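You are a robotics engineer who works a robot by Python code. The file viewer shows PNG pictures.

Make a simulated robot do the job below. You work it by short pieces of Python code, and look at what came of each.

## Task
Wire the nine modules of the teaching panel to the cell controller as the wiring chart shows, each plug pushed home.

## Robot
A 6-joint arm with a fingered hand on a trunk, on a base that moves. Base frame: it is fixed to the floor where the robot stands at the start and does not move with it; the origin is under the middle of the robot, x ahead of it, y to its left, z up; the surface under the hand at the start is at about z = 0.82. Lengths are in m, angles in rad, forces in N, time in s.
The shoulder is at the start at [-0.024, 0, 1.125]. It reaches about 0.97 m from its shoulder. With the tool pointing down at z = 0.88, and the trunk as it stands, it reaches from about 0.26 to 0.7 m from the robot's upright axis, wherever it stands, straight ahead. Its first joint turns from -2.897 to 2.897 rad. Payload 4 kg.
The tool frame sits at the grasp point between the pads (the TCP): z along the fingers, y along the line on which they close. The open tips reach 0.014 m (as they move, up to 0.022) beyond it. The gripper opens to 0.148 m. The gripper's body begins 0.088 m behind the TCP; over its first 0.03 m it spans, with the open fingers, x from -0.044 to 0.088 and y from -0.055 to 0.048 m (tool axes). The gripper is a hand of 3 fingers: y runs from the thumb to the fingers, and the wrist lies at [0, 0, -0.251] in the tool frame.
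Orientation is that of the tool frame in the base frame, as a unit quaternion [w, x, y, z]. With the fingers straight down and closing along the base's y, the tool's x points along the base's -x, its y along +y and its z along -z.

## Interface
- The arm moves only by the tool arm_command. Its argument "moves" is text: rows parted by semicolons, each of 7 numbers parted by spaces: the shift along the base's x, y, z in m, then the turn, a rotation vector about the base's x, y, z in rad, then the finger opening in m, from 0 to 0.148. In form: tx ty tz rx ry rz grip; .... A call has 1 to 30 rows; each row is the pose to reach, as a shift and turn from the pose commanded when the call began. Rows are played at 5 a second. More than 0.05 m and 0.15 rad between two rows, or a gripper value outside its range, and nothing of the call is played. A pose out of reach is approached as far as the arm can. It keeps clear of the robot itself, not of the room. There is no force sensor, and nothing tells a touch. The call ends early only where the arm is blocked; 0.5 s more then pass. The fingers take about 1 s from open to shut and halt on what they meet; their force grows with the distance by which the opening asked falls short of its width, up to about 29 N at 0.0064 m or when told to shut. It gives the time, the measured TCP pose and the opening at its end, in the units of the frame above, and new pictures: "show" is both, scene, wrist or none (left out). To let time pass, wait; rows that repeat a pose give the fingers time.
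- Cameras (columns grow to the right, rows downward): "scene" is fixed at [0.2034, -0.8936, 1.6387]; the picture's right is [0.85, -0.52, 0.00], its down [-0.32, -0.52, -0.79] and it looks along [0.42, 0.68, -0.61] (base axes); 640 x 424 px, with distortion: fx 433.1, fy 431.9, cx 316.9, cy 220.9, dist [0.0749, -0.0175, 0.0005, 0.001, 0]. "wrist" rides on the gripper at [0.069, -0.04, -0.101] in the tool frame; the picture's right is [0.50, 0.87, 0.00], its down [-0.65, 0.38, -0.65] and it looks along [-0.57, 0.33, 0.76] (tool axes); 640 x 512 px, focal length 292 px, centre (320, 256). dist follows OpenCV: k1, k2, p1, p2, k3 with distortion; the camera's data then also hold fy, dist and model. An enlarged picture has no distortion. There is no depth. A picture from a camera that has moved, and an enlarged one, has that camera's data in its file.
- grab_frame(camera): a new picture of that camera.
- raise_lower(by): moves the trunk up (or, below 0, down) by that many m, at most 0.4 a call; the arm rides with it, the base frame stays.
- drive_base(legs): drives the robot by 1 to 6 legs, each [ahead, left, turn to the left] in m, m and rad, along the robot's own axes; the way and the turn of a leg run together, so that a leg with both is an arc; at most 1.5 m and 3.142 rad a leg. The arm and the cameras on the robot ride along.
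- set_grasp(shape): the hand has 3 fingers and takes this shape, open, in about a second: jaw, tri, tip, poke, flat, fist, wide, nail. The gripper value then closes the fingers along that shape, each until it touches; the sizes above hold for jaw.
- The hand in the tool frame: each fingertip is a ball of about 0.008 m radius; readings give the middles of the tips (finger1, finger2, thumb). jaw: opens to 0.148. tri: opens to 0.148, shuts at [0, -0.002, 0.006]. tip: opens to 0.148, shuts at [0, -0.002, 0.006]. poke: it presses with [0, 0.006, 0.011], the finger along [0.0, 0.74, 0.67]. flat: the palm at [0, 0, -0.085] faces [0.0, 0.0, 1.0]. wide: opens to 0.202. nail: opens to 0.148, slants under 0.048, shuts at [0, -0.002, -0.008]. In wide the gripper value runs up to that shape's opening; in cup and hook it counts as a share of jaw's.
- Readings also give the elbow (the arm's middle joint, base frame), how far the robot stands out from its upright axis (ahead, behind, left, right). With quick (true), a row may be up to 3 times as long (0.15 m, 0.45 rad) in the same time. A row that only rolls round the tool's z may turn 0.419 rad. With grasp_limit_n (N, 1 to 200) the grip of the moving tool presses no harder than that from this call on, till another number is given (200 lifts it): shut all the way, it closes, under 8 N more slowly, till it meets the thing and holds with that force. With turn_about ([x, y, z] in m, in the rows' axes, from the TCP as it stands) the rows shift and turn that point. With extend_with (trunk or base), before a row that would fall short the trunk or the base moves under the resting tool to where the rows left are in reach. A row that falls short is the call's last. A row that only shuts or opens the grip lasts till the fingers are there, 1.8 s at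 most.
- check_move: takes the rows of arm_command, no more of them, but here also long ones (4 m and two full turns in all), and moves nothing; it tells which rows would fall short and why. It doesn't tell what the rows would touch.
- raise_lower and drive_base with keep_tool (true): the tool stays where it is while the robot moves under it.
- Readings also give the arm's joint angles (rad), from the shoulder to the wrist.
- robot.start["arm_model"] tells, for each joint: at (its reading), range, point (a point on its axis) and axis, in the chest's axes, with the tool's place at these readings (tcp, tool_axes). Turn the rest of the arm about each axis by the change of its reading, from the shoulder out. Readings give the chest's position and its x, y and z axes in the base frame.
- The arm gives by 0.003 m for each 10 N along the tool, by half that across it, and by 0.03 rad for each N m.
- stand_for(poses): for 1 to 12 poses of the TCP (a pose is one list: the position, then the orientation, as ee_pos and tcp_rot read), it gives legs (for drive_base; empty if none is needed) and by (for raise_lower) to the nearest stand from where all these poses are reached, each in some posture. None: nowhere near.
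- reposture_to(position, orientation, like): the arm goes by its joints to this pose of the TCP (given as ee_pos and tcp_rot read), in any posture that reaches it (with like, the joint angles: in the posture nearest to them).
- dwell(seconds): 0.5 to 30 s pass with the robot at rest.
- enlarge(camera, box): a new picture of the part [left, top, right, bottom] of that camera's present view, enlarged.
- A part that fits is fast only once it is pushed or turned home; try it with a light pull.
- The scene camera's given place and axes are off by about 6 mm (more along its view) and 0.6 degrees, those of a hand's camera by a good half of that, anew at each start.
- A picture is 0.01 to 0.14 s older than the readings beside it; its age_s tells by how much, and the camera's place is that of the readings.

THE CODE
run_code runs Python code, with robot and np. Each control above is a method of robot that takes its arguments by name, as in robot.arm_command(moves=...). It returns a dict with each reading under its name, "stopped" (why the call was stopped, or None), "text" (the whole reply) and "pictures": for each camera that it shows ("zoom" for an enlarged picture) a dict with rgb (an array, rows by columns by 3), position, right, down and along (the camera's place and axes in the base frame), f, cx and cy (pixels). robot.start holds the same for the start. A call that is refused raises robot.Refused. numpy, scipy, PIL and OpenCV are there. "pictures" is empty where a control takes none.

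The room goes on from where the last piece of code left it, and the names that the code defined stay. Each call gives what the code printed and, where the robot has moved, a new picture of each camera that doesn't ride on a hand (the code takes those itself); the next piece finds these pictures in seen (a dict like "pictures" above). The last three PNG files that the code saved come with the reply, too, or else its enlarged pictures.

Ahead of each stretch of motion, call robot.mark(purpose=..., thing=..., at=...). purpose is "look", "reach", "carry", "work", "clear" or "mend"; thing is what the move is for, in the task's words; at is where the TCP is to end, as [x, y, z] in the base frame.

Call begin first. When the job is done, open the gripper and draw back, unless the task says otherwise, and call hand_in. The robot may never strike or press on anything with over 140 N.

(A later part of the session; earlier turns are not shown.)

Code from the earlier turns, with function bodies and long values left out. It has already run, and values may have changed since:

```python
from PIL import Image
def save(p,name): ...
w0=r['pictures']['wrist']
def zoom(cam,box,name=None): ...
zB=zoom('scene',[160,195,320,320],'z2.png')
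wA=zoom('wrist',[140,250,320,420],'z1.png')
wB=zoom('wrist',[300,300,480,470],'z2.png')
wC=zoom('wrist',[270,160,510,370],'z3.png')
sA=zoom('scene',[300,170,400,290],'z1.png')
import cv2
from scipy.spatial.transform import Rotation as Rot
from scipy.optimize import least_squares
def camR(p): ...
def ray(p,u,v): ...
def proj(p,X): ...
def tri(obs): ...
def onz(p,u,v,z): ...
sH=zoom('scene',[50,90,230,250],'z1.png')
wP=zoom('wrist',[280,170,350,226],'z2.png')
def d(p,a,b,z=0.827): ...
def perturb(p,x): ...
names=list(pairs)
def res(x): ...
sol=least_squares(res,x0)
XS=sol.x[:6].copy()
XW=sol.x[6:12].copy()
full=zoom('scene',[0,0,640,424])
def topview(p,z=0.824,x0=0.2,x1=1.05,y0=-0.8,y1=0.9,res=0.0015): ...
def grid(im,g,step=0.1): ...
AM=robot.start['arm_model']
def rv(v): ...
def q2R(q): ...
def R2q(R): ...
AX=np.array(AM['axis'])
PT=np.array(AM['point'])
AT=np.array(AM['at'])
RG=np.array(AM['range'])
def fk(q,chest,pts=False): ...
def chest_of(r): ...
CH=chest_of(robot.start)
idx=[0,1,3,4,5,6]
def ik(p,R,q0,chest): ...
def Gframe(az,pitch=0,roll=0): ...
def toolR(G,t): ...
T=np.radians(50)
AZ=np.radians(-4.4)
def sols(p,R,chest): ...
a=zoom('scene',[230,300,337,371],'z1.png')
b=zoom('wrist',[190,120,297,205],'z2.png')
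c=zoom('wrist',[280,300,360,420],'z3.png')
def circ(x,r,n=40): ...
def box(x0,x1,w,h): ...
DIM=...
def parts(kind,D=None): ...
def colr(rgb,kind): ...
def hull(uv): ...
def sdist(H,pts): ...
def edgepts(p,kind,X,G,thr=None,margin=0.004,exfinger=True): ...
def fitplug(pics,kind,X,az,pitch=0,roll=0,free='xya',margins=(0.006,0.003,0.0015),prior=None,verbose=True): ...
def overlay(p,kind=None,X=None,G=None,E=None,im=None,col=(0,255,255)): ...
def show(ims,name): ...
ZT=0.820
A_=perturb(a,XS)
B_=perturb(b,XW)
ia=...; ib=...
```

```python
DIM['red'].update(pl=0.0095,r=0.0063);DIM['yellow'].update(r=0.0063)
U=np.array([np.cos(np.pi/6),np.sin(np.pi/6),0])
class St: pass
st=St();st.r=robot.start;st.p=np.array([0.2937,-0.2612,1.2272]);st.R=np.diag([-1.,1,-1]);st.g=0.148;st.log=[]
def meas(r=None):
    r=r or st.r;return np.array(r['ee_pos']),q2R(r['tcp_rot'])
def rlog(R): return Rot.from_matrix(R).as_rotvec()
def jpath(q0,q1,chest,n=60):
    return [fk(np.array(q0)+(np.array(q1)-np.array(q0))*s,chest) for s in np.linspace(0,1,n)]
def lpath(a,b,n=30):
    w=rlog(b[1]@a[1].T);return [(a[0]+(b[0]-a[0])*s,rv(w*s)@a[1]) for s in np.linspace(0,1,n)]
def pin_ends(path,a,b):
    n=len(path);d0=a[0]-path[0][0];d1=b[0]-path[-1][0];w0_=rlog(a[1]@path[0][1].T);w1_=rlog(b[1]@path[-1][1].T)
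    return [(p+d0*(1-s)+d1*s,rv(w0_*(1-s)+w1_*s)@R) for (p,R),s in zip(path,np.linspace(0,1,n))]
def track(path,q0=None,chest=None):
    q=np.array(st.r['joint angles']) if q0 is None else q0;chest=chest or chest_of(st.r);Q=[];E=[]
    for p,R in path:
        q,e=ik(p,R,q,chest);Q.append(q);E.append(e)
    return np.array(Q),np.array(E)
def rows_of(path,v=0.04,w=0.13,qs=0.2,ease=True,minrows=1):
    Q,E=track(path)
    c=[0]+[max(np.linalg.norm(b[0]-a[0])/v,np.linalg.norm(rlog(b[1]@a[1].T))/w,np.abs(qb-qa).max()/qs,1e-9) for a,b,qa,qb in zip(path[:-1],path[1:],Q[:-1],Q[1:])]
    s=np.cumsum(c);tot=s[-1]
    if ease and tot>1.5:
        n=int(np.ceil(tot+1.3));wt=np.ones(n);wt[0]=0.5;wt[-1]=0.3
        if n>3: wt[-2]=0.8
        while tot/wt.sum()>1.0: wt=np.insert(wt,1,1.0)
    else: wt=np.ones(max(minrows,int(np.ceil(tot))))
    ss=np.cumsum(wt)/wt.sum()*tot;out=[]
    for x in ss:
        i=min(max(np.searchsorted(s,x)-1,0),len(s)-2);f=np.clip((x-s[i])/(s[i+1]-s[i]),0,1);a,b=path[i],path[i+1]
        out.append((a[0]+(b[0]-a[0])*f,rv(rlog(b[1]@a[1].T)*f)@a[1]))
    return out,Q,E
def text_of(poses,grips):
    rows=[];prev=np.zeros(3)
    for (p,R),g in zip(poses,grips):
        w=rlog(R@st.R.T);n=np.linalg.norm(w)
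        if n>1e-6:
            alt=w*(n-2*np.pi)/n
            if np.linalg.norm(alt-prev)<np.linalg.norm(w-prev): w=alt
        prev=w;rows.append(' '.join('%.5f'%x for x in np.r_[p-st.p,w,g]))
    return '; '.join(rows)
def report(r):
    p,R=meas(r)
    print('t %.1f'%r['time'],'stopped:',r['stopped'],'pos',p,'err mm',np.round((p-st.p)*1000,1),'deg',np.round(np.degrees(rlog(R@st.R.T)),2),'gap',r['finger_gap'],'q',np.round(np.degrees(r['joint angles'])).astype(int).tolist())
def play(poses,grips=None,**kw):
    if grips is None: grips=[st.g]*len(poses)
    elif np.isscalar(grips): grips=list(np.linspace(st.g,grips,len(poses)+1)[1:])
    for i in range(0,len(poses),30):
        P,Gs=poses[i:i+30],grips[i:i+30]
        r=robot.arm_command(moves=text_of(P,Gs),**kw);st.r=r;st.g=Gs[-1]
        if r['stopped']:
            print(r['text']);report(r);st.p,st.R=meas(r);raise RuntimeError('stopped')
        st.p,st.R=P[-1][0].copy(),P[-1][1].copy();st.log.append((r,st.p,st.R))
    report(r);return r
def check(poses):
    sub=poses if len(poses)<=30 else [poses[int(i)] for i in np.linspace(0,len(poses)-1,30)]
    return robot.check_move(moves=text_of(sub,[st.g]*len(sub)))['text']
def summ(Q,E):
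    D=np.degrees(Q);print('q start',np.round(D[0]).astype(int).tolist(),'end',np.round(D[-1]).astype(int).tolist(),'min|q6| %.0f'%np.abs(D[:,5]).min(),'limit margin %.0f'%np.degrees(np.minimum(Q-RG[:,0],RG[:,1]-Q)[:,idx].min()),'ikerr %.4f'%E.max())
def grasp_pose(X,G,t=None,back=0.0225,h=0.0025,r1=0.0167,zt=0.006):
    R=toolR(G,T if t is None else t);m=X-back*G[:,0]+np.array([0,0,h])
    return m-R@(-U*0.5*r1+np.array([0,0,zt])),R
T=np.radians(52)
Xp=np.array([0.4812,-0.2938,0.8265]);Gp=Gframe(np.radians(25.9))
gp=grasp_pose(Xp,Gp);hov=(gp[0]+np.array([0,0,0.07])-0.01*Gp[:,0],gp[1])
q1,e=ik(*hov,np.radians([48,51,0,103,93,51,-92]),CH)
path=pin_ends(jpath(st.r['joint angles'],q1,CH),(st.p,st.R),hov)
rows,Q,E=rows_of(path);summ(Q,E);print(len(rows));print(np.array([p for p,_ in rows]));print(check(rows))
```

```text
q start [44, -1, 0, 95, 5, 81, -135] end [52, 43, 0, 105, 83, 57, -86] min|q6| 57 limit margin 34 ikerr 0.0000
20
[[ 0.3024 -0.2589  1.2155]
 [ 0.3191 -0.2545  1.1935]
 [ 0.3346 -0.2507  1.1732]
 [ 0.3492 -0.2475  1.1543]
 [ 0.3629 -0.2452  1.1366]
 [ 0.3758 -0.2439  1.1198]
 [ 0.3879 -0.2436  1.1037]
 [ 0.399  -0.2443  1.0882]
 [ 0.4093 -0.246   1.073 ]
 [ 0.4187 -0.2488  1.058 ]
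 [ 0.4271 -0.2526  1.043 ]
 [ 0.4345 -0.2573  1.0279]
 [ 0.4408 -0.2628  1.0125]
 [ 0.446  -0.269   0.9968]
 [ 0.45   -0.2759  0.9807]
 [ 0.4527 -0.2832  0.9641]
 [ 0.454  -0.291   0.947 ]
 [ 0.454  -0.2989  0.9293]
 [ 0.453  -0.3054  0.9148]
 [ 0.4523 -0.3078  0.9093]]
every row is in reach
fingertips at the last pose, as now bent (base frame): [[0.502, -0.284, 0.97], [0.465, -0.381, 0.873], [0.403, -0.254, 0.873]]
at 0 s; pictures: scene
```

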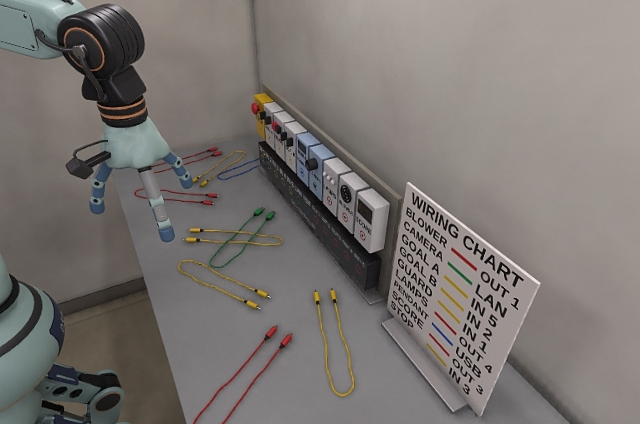

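```python
robot.mark(purpose='reach',thing='red lead, first plug',at=[float(x) for x in gp[0]])
r=play(rows,0.034,show='wrist');print(r['text'])
w1=r['pictures']['wrist'];save(w1,'z1.png')
for rr,w in((robot.start,w0),(r,w1)):
    p,R=meas(rr);print(R.T@(w['position']-p),'\n',R.T@camR(w))
print(fk(r['joint angles'],chest_of(r))[0])
s1=zoom('scene',[170,230,330,370],'z2.png')
```

```text
t 4.5 stopped: None pos [ 0.4527 -0.3095  0.9099] err mm [ 0.4 -1.7  0.6] deg [ 0.17  0.09 -0.22] gap 0.0318 q [52, 43, 0, 105, 83, 57, -85]
time: 4.5
ee_pos: [0.4527, -0.3095, 0.9099]
tcp_rot: [0.015, 0.795, 0.419, 0.438]
finger_gap: 0.0318
shape: jaw
fingertips: [[0.0138, 0.0084, 0.0037], [-0.0141, 0.0086, 0.0032], [-0.0001, -0.02, 0.0043]]
joint angles: [0.915, 0.745, 0.0, 1.831, 1.447, 0.993, -1.485]
elbow: [0.1783, -0.2234, 1.3475]
joints allow a turn about the tool's z of: [4.363, -1.396]
trunk travel left (down, up): [-0.275, 0.042]
robot x, y, heading: [-0.0038, 0.0005, 0.003]
stands out: [0.479, 0.278, 0.351, 0.46]
chest position: [-0.0542, 0.0011, 1.1306]
chest axes: [[0.9912, 0.0, -0.1322], [0.0, 1.0, 0.0], [0.1322, 0.0, 0.9912]]
[ 0.069  -0.0403 -0.1026] 
 [[ 0.5007 -0.6556 -0.5652]
 [ 0.8656  0.3778  0.3286]
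 [-0.0018 -0.6537  0.7567]]
[ 0.0686 -0.0405 -0.1009] 
 [[ 0.5001 -0.6554 -0.5659]
 [ 0.866   0.3782  0.3272]
 [-0.0004 -0.6537  0.7567]]
[ 0.452  -0.3081  0.9102]
at 4 s; pictures: scene, z1.png, z2.png
```

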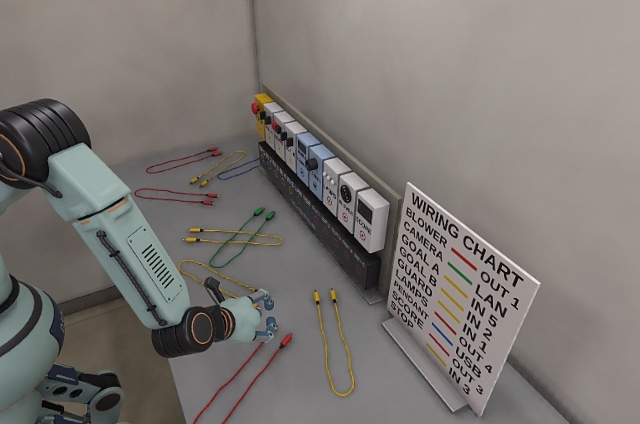

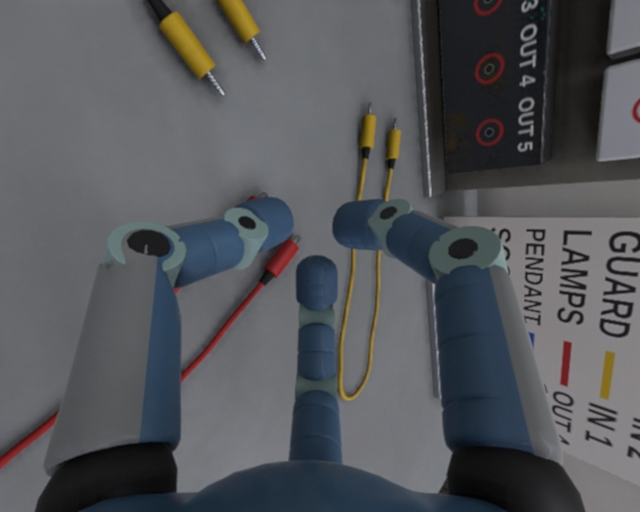

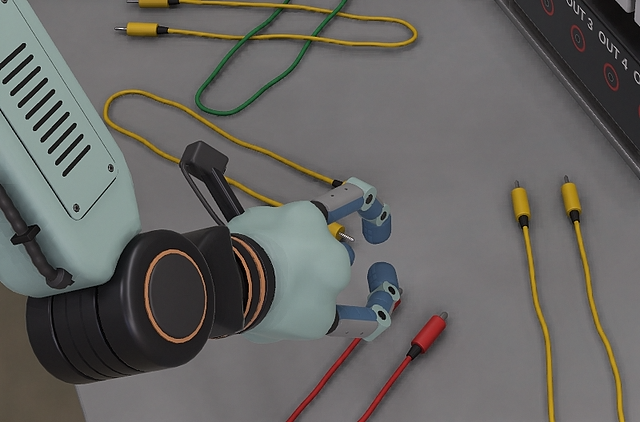

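```python
RC=np.array([[0.5,-0.6555,-0.5658],[0.866,0.3784,0.3267],[0,-0.6535,0.7569]]);RC=Rot.from_matrix(RC).as_matrix();PC=np.array([0.069,-0.040,-0.101])
def intool(p):
    q=dict(p);q['position']=PC.copy();q['right'],q['down'],q['along']=RC.T;return q
zf=zoom('wrist',[90,130,520,400]);zt_=intool(zf)
def balls(p,C,rad=0.008,im=None):
    im=np.asarray(p['rgb']).astype(np.uint8).copy() if im is None else im
    for c in C:
        uv=proj(p,c);cv2.circle(im,tuple((uv*16).astype(int)),int(16*rad*p['f']/np.linalg.norm(c-p['position'])),(255,255,0),1,cv2.LINE_AA,4);cv2.circle(im,tuple(uv.astype(int)),2,(255,0,0),-1)
    return im
tips=np.array(st.r['fingertips'])
zg=zoom('wrist',[220,170,420,330])
show([balls(zt_,tips),balls(intool(zg),tips)],'z1.png')
s2=zoom('scene',[205,270,312,341]);p,R=meas()
show([balls(perturb(s2,XS),p+tips@R.T)],'z2.png')
def onplane(p,u,v,n,dd):
    o,d=ray(p,u,v);return o+d*(dd-o@n)/(d@n)
W1=intool(w1);W0=intool(w0)
for nm,W,pts in(('now',W1,[(247,222),(148,242)]),('open',W0,[(98,159),(78,237)])):
    print(nm,'thumb joints',[onplane(W,*uv,np.array([1.,0,0]),0.0105) for uv in pts])
n1=np.array([0.5,-0.866,0])
for nm,W,pts in(('now',W1,[(389,212),(462,248)]),('open',W0,[(531,160),(552,240)])):
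    print(nm,'f1 joints (r,z)',[(round(onplane(W,*uv,n1,0.0105)@U,4),round(onplane(W,*uv,n1,0.0105)[2],4)) for uv in pts])
```

```text
now thumb joints [array([ 0.0105, -0.0337, -0.0217]), array([ 0.0105, -0.0543, -0.0454])]
open thumb joints [array([ 0.0105, -0.0768, -0.0228]), array([ 0.0105, -0.066 , -0.0511])]
now f1 joints (r,z) [(np.float64(0.0333), np.float64(-0.0153)), (np.float64(0.0476), np.float64(-0.0436))]
open f1 joints (r,z) [(np.float64(0.0747), np.float64(-0.0209)), (np.float64(0.064), np.float64(-0.0509))]
at 4 s; pictures: z1.png, z2.png
```

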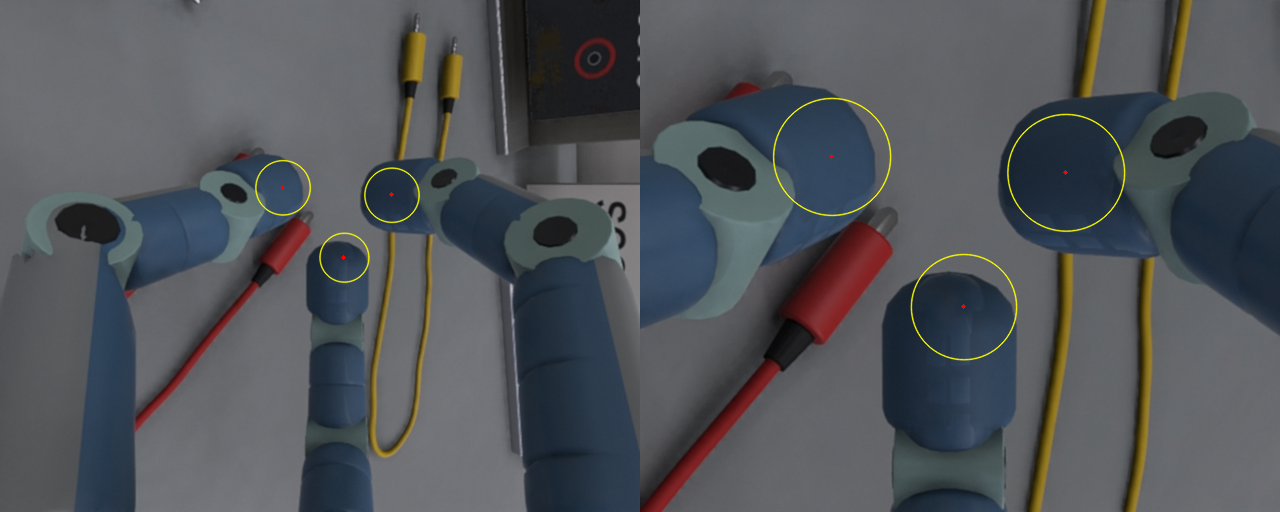

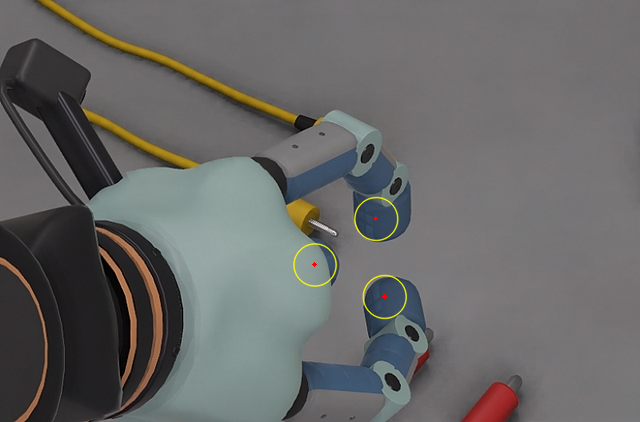

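```python
SK={k:np.array([*sol.x[15+2*j:17+2*j],sol.x[13] if j<8 else sol.x[14]]) for j,k in enumerate(names)}
SK['PENDANT']=(SK['CAMERA']+SK['GOALB'])/2
def kindof(k):
    if k in('SCORE','BLOWER','LAMPS') or k.startswith('OUT'):return 'red'
    if k in('CAMERA','LAN'):return 'green'
    if k in('PENDANT','USB'):return 'blue'
    return 'yellow'
class Cal: pass
cal=Cal();cal.xs=XS.copy();cal.xh=np.zeros(6);cal.az=AZ;cal.obs=[];cal.rr=0.0105
def fixw(p,xh=None,dv=None):
    xh=cal.xh if xh is None else xh
    R=camR(p);R=Rot.from_matrix(R).as_matrix();pos=np.array(p['position'])+R@xh[:3];R=R@rv(xh[3:])
    if dv is not None: pos=pos+dv[:3];R=rv(dv[3:])@R
    q=dict(p);q['position']=pos;q['right'],q['down'],q['along']=R.T;return q
def fixs(p,xs=None): return perturb(p,cal.xs if xs is None else xs)
def isscene(p): return np.linalg.norm(np.array(p['position'])-[0.2034,-0.8936,1.6387])<1e-3
def fix(p): return fixs(p) if isscene(p) else fixw(p)
def ringfit(P,k,X=None,search=0.012,dbg=False):
    X=SK[k] if X is None else X;G=Gframe(cal.az);res_=0.0002;n=int((search+0.016)/res_)
    a_=np.arange(-n,n+1)*res_;A,B=np.meshgrid(a_,a_);W=X+A[...,None]*G[:,1]+B[...,None]*G[:,2]
    if (X-P['position'])@P['along']<0.03: return None
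    uv=proj(P,W).astype(np.float32)-0.5;h,w=P['rgb'].shape[:2]
    c0=proj(P,X)
    if not(8<c0[0]<w-8 and 8<c0[1]<h-8): return None
    c=cv2.remap(colr(P['rgb'],kindof(k)),uv[...,0],uv[...,1],cv2.INTER_LINEAR,borderValue=0)
    rad=np.hypot(*np.meshgrid(np.arange(-75,76),np.arange(-75,76)))*res_
    ker=np.exp(-((rad-cal.rr)/0.0009)**2)-0.5*np.exp(-((rad-cal.rr-0.003)/0.0009)**2)-0.5*np.exp(-((rad-cal.rr+0.003)/0.0009)**2);ker=(ker/np.abs(ker).sum()).astype(np.float32)
    sc=cv2.filter2D(c,-1,ker);sc[np.hypot(A,B)>search]=-1e9;i,j=np.unravel_index(sc.argmax(),sc.shape);cx,cy=a_[j],a_[i]
    ang=np.linspace(0,2*np.pi,72,endpoint=False);rs=np.linspace(cal.rr-0.0035,cal.rr+0.0035,36)
    for it in range(2):
        mx=((cx+np.outer(np.cos(ang),rs))/res_+n).astype(np.float32);my=((cy+np.outer(np.sin(ang),rs))/res_+n).astype(np.float32)
        pr=cv2.remap(c,mx,my,cv2.INTER_LINEAR);e0=pr[:,:4].mean(1);e1=pr[:,-4:].mean(1);base=np.maximum(e0,e1);pk=pr.max(1)-base
        ok=(pk>max(5,0.45*np.percentile(pk,80)))&(np.abs(e0-e1)<0.6*np.percentile(pk,80))
        if ok.sum()<24: return None
        wt=np.clip(pr-(base+0.4*pk)[:,None],0,None)[ok];rr=(wt*rs).sum(1)/wt.sum(1)
        px=cx+rr*np.cos(ang[ok]);py=cy+rr*np.sin(ang[ok])
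        s=least_squares(lambda x:(np.hypot(px-x[0],py-x[1])-x[2])*1000,[cx,cy,cal.rr],loss='cauchy',f_scale=0.2,x_scale=0.001);cx,cy,r_=s.x
    Xc=X+cx*G[:,1]+cy*G[:,2]
    return dict(uv=proj(P,Xc),X=Xc,r=r_,n=int(ok.sum()),res=float(np.median(np.abs(s.fun))))
for nm,p,F in(('sA',sA,lambda p:perturb(p,XS)),('wA',wA,lambda p:perturb(p,XW))):
    for k in SK:
        o=ringfit(F(p),k)
        if o:print(nm,k,o['uv'],round(o['r'],5),o['n'],round(o['res'],2))
```

```text
sA SCORE [363.9517 230.3355] 0.01075 72 0.04
sA BLOWER [302.8691 166.2533] 0.01073 71 0.05
sA LAMPS [247.8308 108.4373] 0.01072 57 0.05
sA CAMERA [197.9146  56.0384] 0.01064 41 0.06
sA OUT5 [349.361  347.8305] 0.01091 65 0.06
sA OUT4 [308.1116 299.8542] 0.01083 55 0.07
sA OUT3 [269.697  255.1892] 0.0109 50 0.08
sA OUT2 [233.9311 213.5612] 0.0109 47 0.08
sA OUT1 [200.4305 174.5613] 0.01089 41 0.1
sA USB [168.9245 137.8924] 0.01081 38 0.13
sA LAN [139.3254 103.526 ] 0.01081 41 0.08
sA IN5 [111.4428  71.0255] 0.01086 32 0.13
sA IN4 [85.1922 40.4774] 0.01083 33 0.12
sA IN3 [60.327  11.7329] 0.01072 31 0.21
wA SCORE [187.4414 213.5326] 0.01077 72 0.02
wA BLOWER [310.9291 256.6714] 0.01078 72 0.02
wA LAMPS [422.4188 295.6332] 0.01077 72 0.02
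wA CAMERA [523.408  330.9221] 0.01077 52 0.02
wA OUT5 [248.8224  85.3132] 0.01093 72 0.04
wA OUT4 [324.8069 116.7858] 0.01085 72 0.04
wA OUT3 [395.9794 146.1942] 0.01095 72 0.03
wA OUT2 [462.606  173.7357] 0.01094 72 0.02
wA OUT1 [525.3416 199.6748] 0.01094 72 0.04
wA USB [584.6283 224.2088] 0.01086 72 0.05
at 4 s; pictures: none, as the robot has not moved
```

```python
cal.rr=0.0108;cal.obs=[];cal.pts={}
UP=['SCORE','BLOWER','LAMPS','CAMERA','PENDANT','GOALB','GUARD','GOALA','STOP'];LO=['OUT5','OUT4','OUT3','OUT2','OUT1','USB','LAN','IN5','IN4','IN3','IN2','IN1']
def meta(p): return {k:v for k,v in p.items() if k!='rgb'}
def addrings(view,p,P=None,search=0.012,only=None):
    P=P or fix(p);got=[]
    for k in only or SK:
        if k=='STOP':continue
        o=ringfit(P,k,search=search)
        if o and o['res']<0.15 and o['n']>=36 and abs(o['r']-cal.rr)<0.0005: cal.obs.append((view,meta(p),k,o['uv']));got.append(k)
    return got
def addplug(view,p,name,kind,X,az,P=None):
    P=P or fix(p);w=fitplug([P],kind,X,az,margins=(0.01,0.005,0.003,0.0015));C=w['X']-0.014*w['G'][:,0]
    cal.obs.append((view,meta(p),name,proj(P,C)));cal.pts.setdefault(name,C);return w
_wz=[0]
def curcam(cam):
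    if cam=='scene': return full
    return robot.grab_frame(camera='wrist')['pictures']['wrist']
def zoomat(cam,X,size=0.06,base=None):
    if cam=='scene':
        P=fixs(seen_scene);c=(np.asarray(X)-P['position'])@camR(P);x,y=c[0]/c[2],c[1]/c[2];r2=x*x+y*y;k=1+0.0749*r2-0.0175*r2*r2
        u,v=316.9+433.1*x*k,220.9+431.9*y*k;hh=max(35.5,size/2*432/c[2]);hw=hh*640/424;W,H=640,424
    else:
        P=fixw(base or curcam('wrist'));c=(np.asarray(X)-P['position'])@camR(P);u,v=proj(P,X);hh=max(43,size/2*292/c[2]);hw=hh*1.25;W,H=640,512
    hw=min(hw,W/2);hh=min(hh,H/2);u=np.clip(u,hw,W-hw);v=np.clip(v,hh,H-hh)
    return zoom(cam,[int(round(u-hw)),int(round(v-hh)),int(round(u+hw)),int(round(v+hh))])
seen_scene=robot.start['pictures']['scene']
PL={'Y1a':('yellow',[0.5043,-0.1822],-65),'Y1b':('yellow',[0.468,-0.2022],-65),'Y0a':('yellow',[0.657,-0.278],65),'Y0b':('yellow',[0.617,-0.26],65),'R1b':('red',[0.487,-0.338],26),'R1a':('red',[0.469,-0.300],26),
'Y2a':('yellow',[0.4488,0.1517],148),'Y2b':('yellow',[0.4242,0.1154],148),'R2a':('red',[0.5612,0.3014],-42),'R2b':('red',[0.5315,0.2687],-42)}
def pinit(n):
    k,c,az=PL[n];az=np.radians(az);return k,np.r_[c,0.8265]+0.014*Gframe(az)[:,0],az
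for kk in ('OUT4','OUT1','IN4','IN2','BLOWER','CAMERA','GUARD'):
    print(addrings('s',zoomat('scene',SK[kk])))
for p in (wA,wB,c): print(addrings('w0',p,perturb(p,XW)))
print(addrings('w1',zoomat('wrist',SK['OUT4'],0.16),search=0.015))
for n,p in (('Y1a',zB),('Y1b',zB),('R1a',a),('R1b',a)): addplug('s',p,n,*pinit(n))
for n in('Y0a','Y0b','Y2a','Y2b','R2a','R2b'): addplug('s',zoomat('scene',pinit(n)[1]),n,*pinit(n))
for n,p in (('Y1a',wP),('Y1b',wP),('R1a',b),('R1b',b),('Y2a',wC),('Y2b',wC),('R2a',wC),('R2b',wC)): addplug('w0',p,n,*pinit(n),P=perturb(p,XW))
ims=[]
for n in('Y1a','Y1b','Y0a','Y0b','R1b'):
    p=zoomat('wrist',pinit(n)[1]);w=addplug('w1',p,n,*pinit(n));ims.append(overlay(fix(p),PL[n][0],w['X'],w['G'],w['E'][0]))
show(ims[:3],'z1.png');show(ims[3:],'z2.png')
```

```text
['SCORE', 'OUT5', 'OUT4', 'OUT3', 'OUT2']
['SCORE', 'BLOWER', 'LAMPS', 'CAMERA', 'OUT3', 'OUT2', 'OUT1', 'USB', 'LAN', 'IN5']
['LAMPS', 'CAMERA', 'GOALB', 'GUARD', 'USB', 'LAN', 'IN5', 'IN4', 'IN3', 'IN2', 'PENDANT']
['CAMERA', 'GOALB', 'GUARD', 'GOALA', 'LAN', 'IN5', 'IN4', 'IN3', 'IN2', 'PENDANT']
['SCORE', 'BLOWER', 'LAMPS', 'CAMERA', 'OUT3', 'OUT2', 'OUT1', 'USB', 'LAN']
['BLOWER', 'LAMPS', 'CAMERA', 'GOALB', 'OUT1', 'USB', 'LAN', 'IN5', 'IN4', 'IN3', 'IN2', 'IN1', 'PENDANT']
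['GOALB', 'GUARD', 'GOALA', 'IN4', 'IN3', 'IN2', 'PENDANT']
['SCORE', 'BLOWER', 'LAMPS', 'CAMERA', 'OUT5', 'OUT4', 'OUT3', 'OUT2', 'OUT1', 'USB']
['CAMERA', 'GOALB', 'GUARD', 'GOALA', 'OUT1', 'USB', 'LAN', 'IN5', 'IN4', 'IN3', 'IN2', 'IN1']
['LAMPS', 'CAMERA', 'GOALB', 'GUARD', 'OUT2', 'OUT1', 'USB', 'LAN', 'IN5', 'IN4', 'IN3']
['OUT5', 'OUT4']
yellow front [ 0.5115 -0.194   0.8265] az -61.9 pitch 0.0 roll 0.0 med res mm 0.25 [147] {}
yellow front [ 0.4738 -0.214   0.8265] az -63.5 pitch 0.0 roll 0.0 med res mm 0.21 [152] {}
red front [ 0.4813 -0.2942  0.8265] az 26.1 pitch 0.0 roll 0.0 med res mm 0.13 [252] {}
red front [ 0.4997 -0.3323  0.8265] az 26.1 pitch 0.0 roll 0.0 med res mm 0.08 [263] {}
yellow front [ 0.6592 -0.2695  0.8265] az 65.9 pitch 0.0 roll 0.0 med res mm 0.17 [263] {}
yellow front [ 0.6206 -0.2524  0.8265] az 65.8 pitch 0.0 roll 0.0 med res mm 0.15 [267] {}
yellow front [0.4384 0.16   0.8265] az 148.6 pitch 0.0 roll 0.0 med res mm 0.21 [249] {}
yellow front [0.4145 0.1239 0.8265] az 143.5 pitch 0.0 roll 0.0 med res mm 0.25 [256] {}
red front [0.5715 0.293  0.8265] az -42.0 pitch 0.0 roll 0.0 med res mm 0.36 [208] {}
red front [0.5429 0.2604 0.8265] az -42.2 pitch 0.0 roll 0.0 med res mm 0.35 [215] {}
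yellow front [ 0.5116 -0.1946  0.8265] az -62.8 pitch 0.0 roll 0.0 med res mm 0.11 [297] {}
yellow front [ 0.4738 -0.214   0.8265] az -63.0 pitch 0.0 roll 0.0 med res mm 0.04 [314] {}
red front [ 0.4811 -0.2934  0.8265] az 25.8 pitch 0.0 roll 0.0 med res mm 0.11 [412] {}
red front [ 0.4995 -0.3315  0.8265] az 25.7 pitch 0.0 roll 0.0 med res mm 0.11 [419] {}
yellow front [0.4379 0.1602 0.8265] az 148.8 pitch 0.0 roll 0.0 med res mm 0.26 [132] {}
yellow front [0.414  0.1247 0.8265] az 144.8 pitch 0.0 roll 0.0 med res mm 0.22 [141] {}
red front [0.5708 0.2932 0.8265] az -45.5 pitch 0.0 roll 0.0 med res mm 0.44 [112] {}
red front [0.542  0.2612 0.8265] az -45.5 pitch 0.0 roll 0.0 med res mm 0.37 [114] {}
yellow front [ 0.5074 -0.1976  0.8265] az -63.7 pitch 0.0 roll 0.0 med res mm 0.17 [301] {}
yellow front [ 0.4698 -0.2168  0.8265] az -63.1 pitch 0.0 roll 0.0 med res mm 0.09 [283] {}
yellow front [ 0.6537 -0.2721  0.8265] az 65.7 pitch 0.0 roll 0.0 med res mm 0.04 [269] {}
yellow front [ 0.6154 -0.2548  0.8265] az 65.9 pitch 0.0 roll 0.0 med res mm 0.09 [290] {}
red front [ 0.4963 -0.3341  0.8265] az 25.9 pitch 0.0 roll 0.0 med res mm 0.20 [265] {}
at 4 s; pictures: z1.png, z2.png
```

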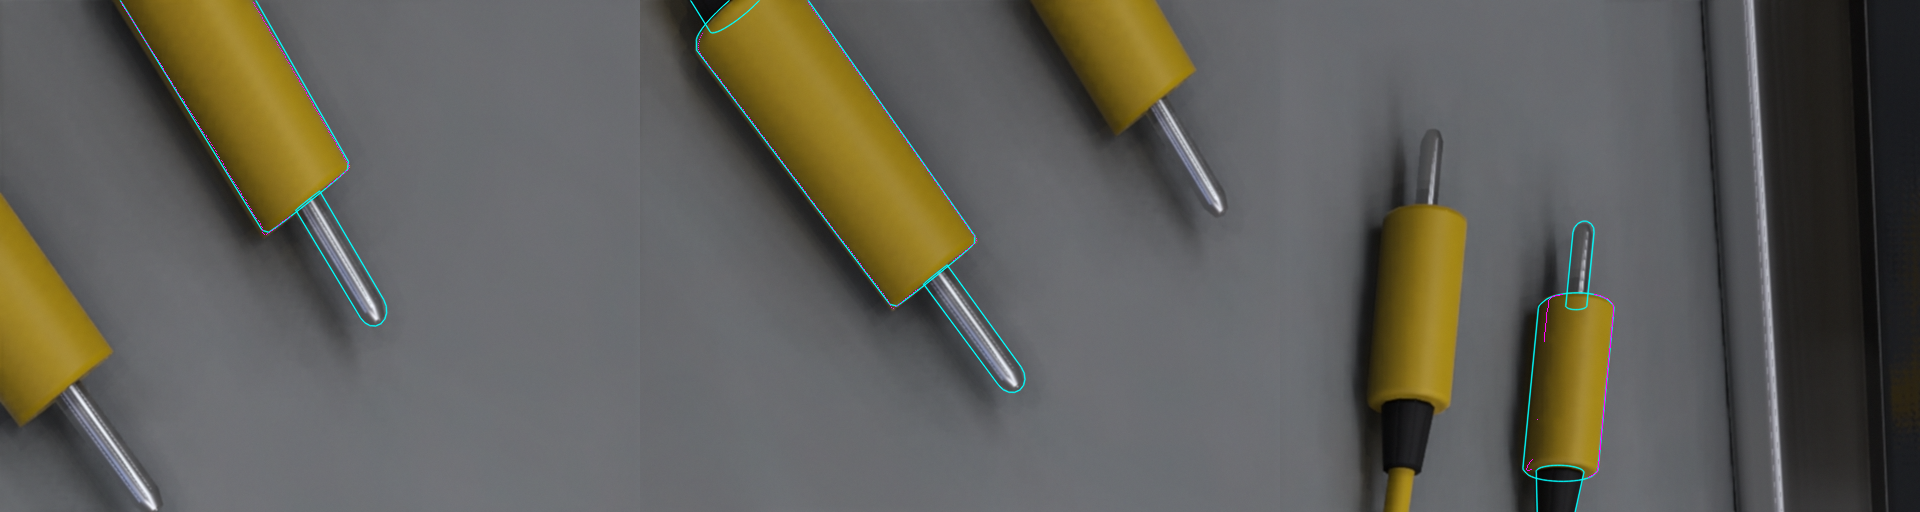

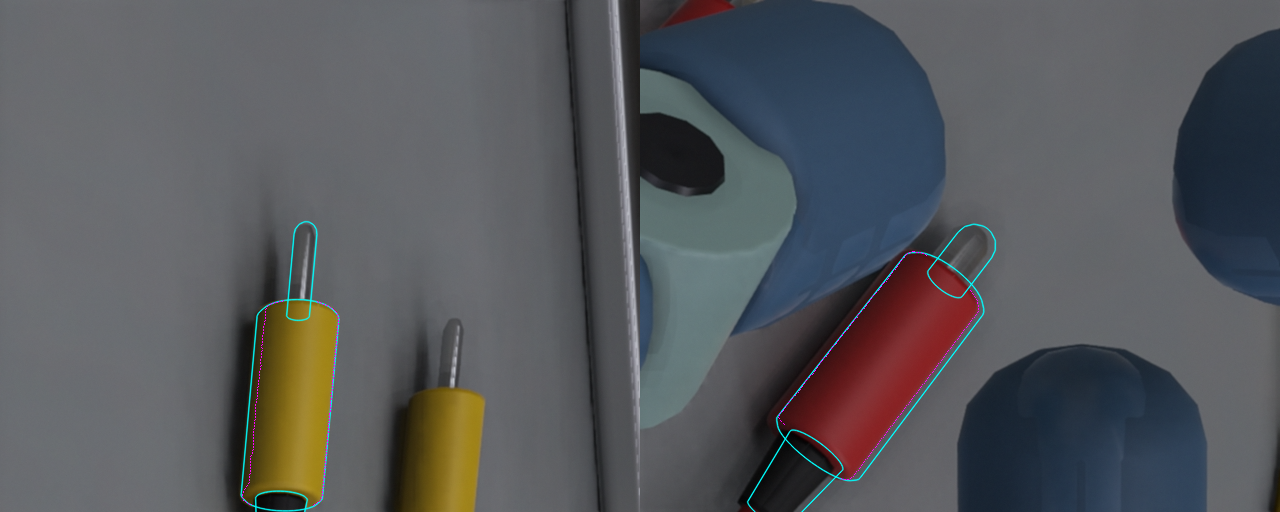

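```python
_colr=colr
def ncol(rgb,kind):
    a=np.asarray(rgb).astype(np.float32);return _colr(a,kind)/(a.max(2)+15)*100
import inspect
def edgepts(p,kind,X,G,thr=None,margin=0.004,exfinger=True):
    body,pin,rel=parts(kind);H=hull(proj(p,X+body@G.T));c=cv2.GaussianBlur(ncol(p['rgb'],kind),(0,0),0.7)
    m=np.zeros(c.shape,np.uint8);cv2.fillConvexPoly(m,H.astype(np.int32),1)
    if m.sum()<10: return np.zeros((0,2))
    if thr is None: thr=max(8,0.5*np.percentile(c[m>0],80))
    c2=cv2.resize(c,None,fx=2,fy=2,interpolation=cv2.INTER_LINEAR)
    cs,_=cv2.findContours((c2>thr).astype(np.uint8),cv2.RETR_LIST,cv2.CHAIN_APPROX_NONE)
    if not cs: return np.zeros((0,2))
    pts=(np.concatenate([q[:,0] for q in cs])+0.5)/2
    sc=p['f']/((X-p['position'])@p['along'])
    k=np.abs(sdist(H,pts))<margin*sc
    k&=(pts[:,0]>2)&(pts[:,1]>2)&(pts[:,0]<c.shape[1]-2)&(pts[:,1]<c.shape[0]-2)
    for part in (rel,pin): k&=sdist(hull(proj(p,X+part@G.T)),pts)>0.0008*sc
    if exfinger and kind!='blue':
        a=cv2.GaussianBlur(np.asarray(p['rgb']).astype(np.float32),(0,0),1.0);fm=((a[...,2]-a[...,0]>0.28*a[...,2])&(a[...,2]>a[...,1]+3)&(a[...,2]>22)).astype(np.uint8)
        dt=cv2.distanceTransform(1-fm,cv2.DIST_L2,3);k&=dt[np.clip(pts[:,1].astype(int),0,c.shape[0]-1),np.clip(pts[:,0].astype(int),0,c.shape[1]-1)]>max(4,0.0007*sc)
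    pts=pts[k]
    return pts[::max(1,len(pts)//250)]
cal.obs=[o for o in cal.obs if o[2] in SK]
for n,p in (('Y1a',zB),('Y1b',zB),('R1a',a),('R1b',a)): addplug('s',p,n,*pinit(n))
for n in('Y0a','Y0b','Y2a','Y2b','R2a','R2b'): addplug('s',zoomat('scene',pinit(n)[1]),n,*pinit(n))
for n,p in (('Y1a',wP),('Y1b',wP),('R1a',b),('R1b',b),('Y2a',wC),('Y2b',wC),('R2a',wC),('R2b',wC)): addplug('w0',p,n,*pinit(n),P=perturb(p,XW))
ims=[]
for n in('Y1b','Y0a','Y0b','R1b'):
    p=zoomat('wrist',pinit(n)[1]-0.014*Gframe(pinit(n)[2])[:,0],0.07);w=addplug('w1',p,n,*pinit(n));ims.append(overlay(fix(p),PL[n][0],w['X'],w['G'],w['E'][0]))
    fitplug([fix(p)],PL[n][0],w['X'],w['a'],free='xyaLR',margins=(0.002,0.001))
show([ims[0],ims[3]],'z1.png')
def panel(x):
    G=Gframe(x[0]);S={}
    for i,k in enumerate(UP): S[k]=np.array([x[1],x[2],x[3]])+G[:,1]*(i-4)*x[4]
    for i,k in enumerate(LO): S[k]=np.array([x[1],x[2],x[5]])+G[:,1]*((i-5.5)*x[6]+x[7])+G[:,0]*x[8]
    return S
cal.pan=np.array([AZ,0.742,0.018,1.006,0.0787,0.896,0.0566,0,0]);cal.zp=0.8265;cal.dv={}
def BA(verbose=True,sp=0.0006,sr=0.0015):
    views=sorted({o[0] for o in cal.obs if o[0]!='s'});pn_=sorted({o[2] for o in cal.obs if o[2] not in SK})
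    def un(x):
        dv={v:x[22+6*i:28+6*i] for i,v in enumerate(views)};j=22+6*len(views)
        P=panel(x[12:21]);P.update({n:np.r_[x[j+2*i:j+2*i+2],x[21]] for i,n in enumerate(pn_)});return dv,P
    groups={}
    for v,p,k,uv in cal.obs: groups.setdefault((v,p['f'],p['cx'],p['cy']),(v,p,[],[]));g=groups[(v,p['f'],p['cx'],p['cy'])];g[2].append(k);g[3].append(uv)
    def f(x,raw=False):
        dv,P=un(x);r=[x[:3]/0.006,x[3:6]/0.0105,x[6:9]/0.0035,x[9:12]/0.007,[(x[21]-0.8265)/0.005]]+[np.r_[d_[:3]/sp,d_[3:]/sr] for d_ in dv.values()];out=[]
        for v,p,ks,uvs in groups.values():
            Q=fixs(p,x[:6]) if v=='s' else fixw(p,x[6:12],dv[v]);X=np.array([P[k] for k in ks]);dep=(X-Q['position'])@Q['along']
            e=(proj(Q,X)-np.array(uvs))*dep[:,None]/p['f'];sig=np.array([0.0001+0.0002*d_ if k in SK else 0.0002+0.0004*d_ for k,d_ in zip(ks,dep)])
            r.append((e/sig[:,None]).ravel());out+=[(v,k,ee*1000) for k,ee in zip(ks,e)]
        return out if raw else np.concatenate(r)
    x0=np.concatenate([cal.xs,cal.xh,cal.pan,[cal.zp]]+[cal.dv.get(v,np.zeros(6)) for v in views]+[cal.pts[n][:2] for n in pn_])
    s=least_squares(f,x0,loss='soft_l1',f_scale=2,x_scale=0.001,diff_step=None);x=s.x;dv,P=un(x)
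    cal.xs,cal.xh,cal.pan,cal.zp,cal.dv=x[:6],x[6:12],x[12:21],x[21],dv;cal.az=x[12]
    SK.update({k:P[k] for k in SK});cal.pts.update({n:P[n] for n in pn_});sd=np.sqrt(np.diag(np.linalg.inv(s.jac.T@s.jac)))
    if verbose:
        print('xs',x[:6],'\nxh',x[6:12],'sd',sd[6:12],'\npan',x[12:22],'\nsd ',sd[12:22]);print({v:np.round(d_*1000,1).tolist() for v,d_ in list(dv.items())[-4:]})
        R_=f(x,True);print('rms mm',np.sqrt(np.mean([e@e for _,_,e in R_])),'worst',[(v,k,np.round(e,2).tolist()) for v,k,e in sorted(R_,key=lambda t:-t[2]@t[2])[:5]])
BA();print(cal.pts)
```

```text
yellow front [ 0.5116 -0.1956  0.8265] az -63.1 pitch 0.0 roll 0.0 med res mm 0.12 [155] {}
yellow front [ 0.4741 -0.215   0.8265] az -62.9 pitch 0.0 roll 0.0 med res mm 0.16 [159] {}
red front [ 0.4812 -0.2945  0.8265] az 26.1 pitch 0.0 roll 0.0 med res mm 0.07 [262] {}
red front [ 0.4996 -0.3325  0.8265] az 26.0 pitch 0.0 roll 0.0 med res mm 0.11 [274] {}
yellow front [ 0.659  -0.2696  0.8265] az 65.8 pitch 0.0 roll 0.0 med res mm 0.06 [271] {}
yellow front [ 0.6204 -0.2526  0.8265] az 65.9 pitch 0.0 roll 0.0 med res mm 0.06 [275] {}
yellow front [0.4376 0.1584 0.8265] az 149.4 pitch 0.0 roll 0.0 med res mm 0.15 [263] {}
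yellow front [0.4139 0.1231 0.8265] az 145.2 pitch 0.0 roll 0.0 med res mm 0.16 [270] {}
red front [0.5718 0.2905 0.8265] az -41.8 pitch 0.0 roll 0.0 med res mm 0.07 [222] {}
red front [0.5433 0.2584 0.8265] az -42.0 pitch 0.0 roll 0.0 med res mm 0.07 [228] {}
yellow front [ 0.5114 -0.1947  0.8265] az -62.9 pitch 0.0 roll 0.0 med res mm 0.08 [300] {}
yellow front [ 0.4737 -0.214   0.8265] az -62.9 pitch 0.0 roll 0.0 med res mm 0.11 [317] {}
red front [ 0.481  -0.2933  0.8265] az 25.8 pitch 0.0 roll 0.0 med res mm 0.04 [424] {}
red front [ 0.4994 -0.3314  0.8265] az 25.7 pitch 0.0 roll 0.0 med res mm 0.05 [430] {}
yellow front [0.4375 0.1598 0.8265] az 148.9 pitch 0.0 roll 0.0 med res mm 0.13 [138] {}
yellow front [0.4136 0.1244 0.8265] az 145.2 pitch 0.0 roll 0.0 med res mm 0.17 [143] {}
red front [0.5713 0.2924 0.8265] az -43.0 pitch 0.0 roll 0.0 med res mm 0.33 [115] {}
red front [0.5426 0.2605 0.8265] az -43.1 pitch 0.0 roll 0.0 med res mm 0.24 [118] {}
yellow front [ 0.4698 -0.2169  0.8265] az -62.9 pitch 0.0 roll 0.0 med res mm 0.04 [332] {}
yellow front [ 0.4697 -0.2168  0.8265] az -62.9 pitch 0.0 roll 0.0 med res mm 0.02 [332] {'L': np.float64(0.02777), 'R': np.float64(0.00634)}
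yellow front [ 0.6534 -0.272   0.8265] az 65.5 pitch 0.0 roll 0.0 med res mm 0.10 [264] {}
yellow front [ 0.653  -0.272   0.8265] az 66.1 pitch 0.0 roll 0.0 med res mm 0.05 [264] {'L': np.float64(0.02774), 'R': np.float64(0.00655)}
yellow front [ 0.6153 -0.2548  0.8265] az 65.7 pitch 0.0 roll 0.0 med res mm 0.03 [294] {}
yellow front [ 0.6153 -0.2548  0.8265] az 65.7 pitch 0.0 roll 0.0 med res mm 0.03 [294] {'L': np.float64(0.02818), 'R': np.float64(0.00631)}
red front [ 0.4955 -0.3336  0.8265] az 25.5 pitch 0.0 roll 0.0 med res mm 0.08 [367] {}
red front [ 0.4956 -0.3336  0.8265] az 25.4 pitch 0.0 roll 0.0 med res mm 0.03 [367] {'L': np.float64(0.02818), 'R': np.float64(0.00621)}
xs [ 0.0104  0.0048  0.0047 -0.0093 -0.0051 -0.0075] 
xh [ 0.0015 -0.0017 -0.      0.0064 -0.0012 -0.0026] sd [0.0011 0.0011 0.0026 0.002  0.0027 0.0032] 
pan [-0.0714  0.7376  0.0177  1.0055  0.0782  0.8953  0.0562 -0.0001 -0.0001  0.8266] 
sd  [0.0041 0.0028 0.0017 0.0025 0.0003 0.0026 0.0002 0.0003 0.0003 0.0027]
{'w0': [-0.1, -0.0, -0.0, -0.5, 0.1, 0.1], 'w1': [0.0, -0.0, -0.0, -0.0, -0.2, -0.2]}
rms mm 0.10890784219562717 worst [('s', 'R2b', [-0.55, -0.19]), ('s', 'R2a', [-0.45, -0.12]), ('s', 'BLOWER', [0.01, 0.21]), ('w0', 'R2b', [-0.2, 0.06]), ('s', 'Y2a', [0.2, 0.04])]
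{'Y1a': array([ 0.5026, -0.1825,  0.8266]), 'Y1b': array([ 0.4652, -0.2017,  0.8266]), 'R1a': array([ 0.4666, -0.2993,  0.8266]), 'R1b': array([ 0.4852, -0.3373,  0.8266]), 'Y0a': array([ 0.6504, -0.2814,  0.8266]), 'Y0b': array([ 0.6121, -0.2643,  0.8266]), 'Y2a': array([0.446 , 0.1502, 0.8266]), 'Y2b': array([0.4219, 0.1143, 0.8266]), 'R2a': array([0.5562, 0.2979, 0.8266]), 'R2b': array([0.5279, 0.2664, 0.8266])}
at 4 s; pictures: z1.png
```

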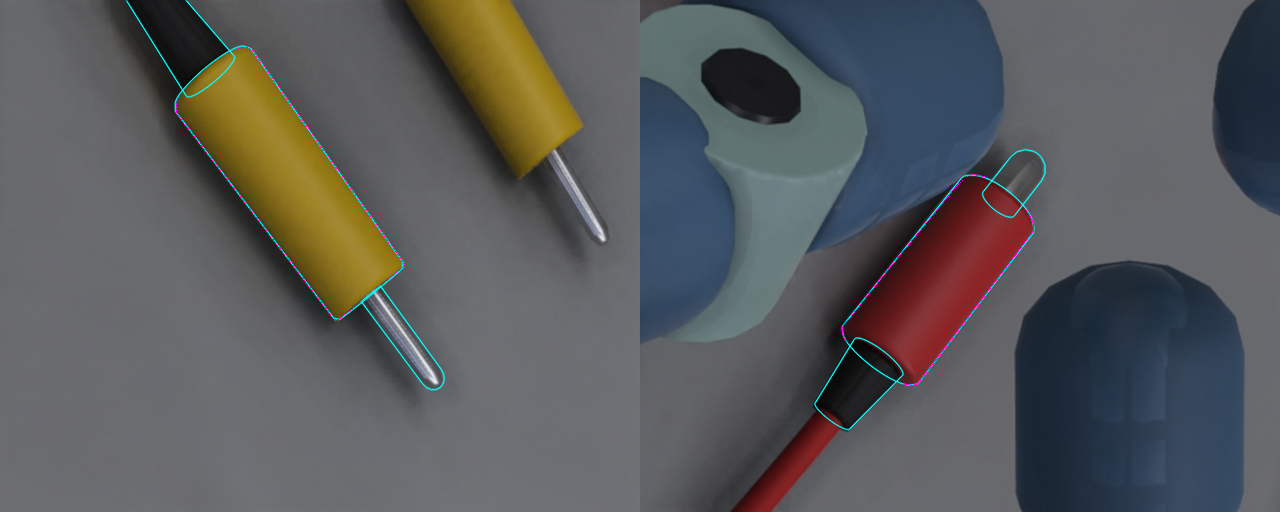

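```python
RAD=[U,np.array([-U[0],U[1],0]),np.array([0,-1.,0])]
def tipseg(tips,phi,a=0.002,b=0.0):
    out=[]
    for t,u in zip(np.array(tips),RAD):
        l=np.cos(phi)*np.array([0,0,1.])-np.sin(phi)*u;n=-np.cos(phi)*u-np.sin(phi)*np.array([0,0,1.])
        c=t-a*l+b*n;out.append((c,c-0.008*l))
    return out
def rays_of(P,uv):
    d=np.c_[(uv[:,0]-P['cx'])/P['f'],(uv[:,1]-P['cy'])/P['f'],np.ones(len(uv))]@camR(P).T;return d/np.linalg.norm(d,axis=1)[:,None]
def rayseg(o,D,c0,c1):
    e=c1-c0;w=c0-o;wp=w-(D@w)[:,None]*D;ep=e-(D@e)[:,None]*D;s=-(wp*ep).sum(1)/(ep*ep).sum(1)
    return np.linalg.norm(wp+np.clip(s,0,1)[:,None]*ep,axis=1),s
def fingeredges(p):
    a_=cv2.GaussianBlur(np.asarray(p['rgb']).astype(np.float32),(0,0),0.7);c=(a_[...,2]-a_[...,0])/(a_.max(2)+15)
    c2=cv2.resize(c,None,fx=2,fy=2);cs,_=cv2.findContours((c2>0.21).astype(np.uint8),cv2.RETR_LIST,cv2.CHAIN_APPROX_NONE)
    pts=(np.concatenate([q[:,0] for q in cs if len(q)>60])+0.5)/2
    teal=((a_[...,1]-a_[...,0]>12)&(a_[...,1]>=a_[...,2]-3)).astype(np.uint8);dt=cv2.distanceTransform(1-teal,cv2.DIST_L2,3)
    return pts[dt[np.clip(pts[:,1].astype(int),0,c.shape[0]-1),np.clip(pts[:,0].astype(int),0,c.shape[1]-1)]>4]
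r1_=st.log[0][0]
def campose_tool(p): 
    R=camR(p)@RC.T;return np.array(p['position'])-R@PC,R
TV=[('w0',w0,robot.start,-0.22,campose_tool(w0),[0,1,2]),('w1',zg,r1_,0.61,campose_tool(w1),[0,1,2]),('w0',sH,robot.start,-0.22,campose_tool(w0),[0,1,2]),('w1',s2,r1_,0.61,campose_tool(w1),[0,1])]
FE=[];ims=[]
for v,p,rr,phi,(tp,tR),which in TV:
    P=fix(p);pts=fingeredges(p);D=rays_of(P,pts);im=np.asarray(p['rgb']).astype(np.uint8).copy()
    for i in which:
        c0,c1=[tp+tR@x for x in tipseg(rr['fingertips'],phi)[i]];dist,s=rayseg(P['position'],D,c0,c1);k=(np.abs(dist-0.0102)<0.0035)&(s<1)
        e=pts[k];e=e[::max(1,len(e)//60)];FE.append((v,meta(p),rr['fingertips'],phi,tp,tR,i,e))
        for u_,v_ in e: cv2.circle(im,(int(u_),int(v_)),1,(255,0,255),-1)
        cv2.circle(im,tuple(proj(P,c0).astype(int)),int(0.0102*P['f']/np.linalg.norm(c0-P['position'])),(0,255,255),1)
    ims.append(im)
show(ims[:2],'z1.png');show(ims[2:],'z2.png')
```

```text
at 4 s; pictures: z1.png, z2.png
```

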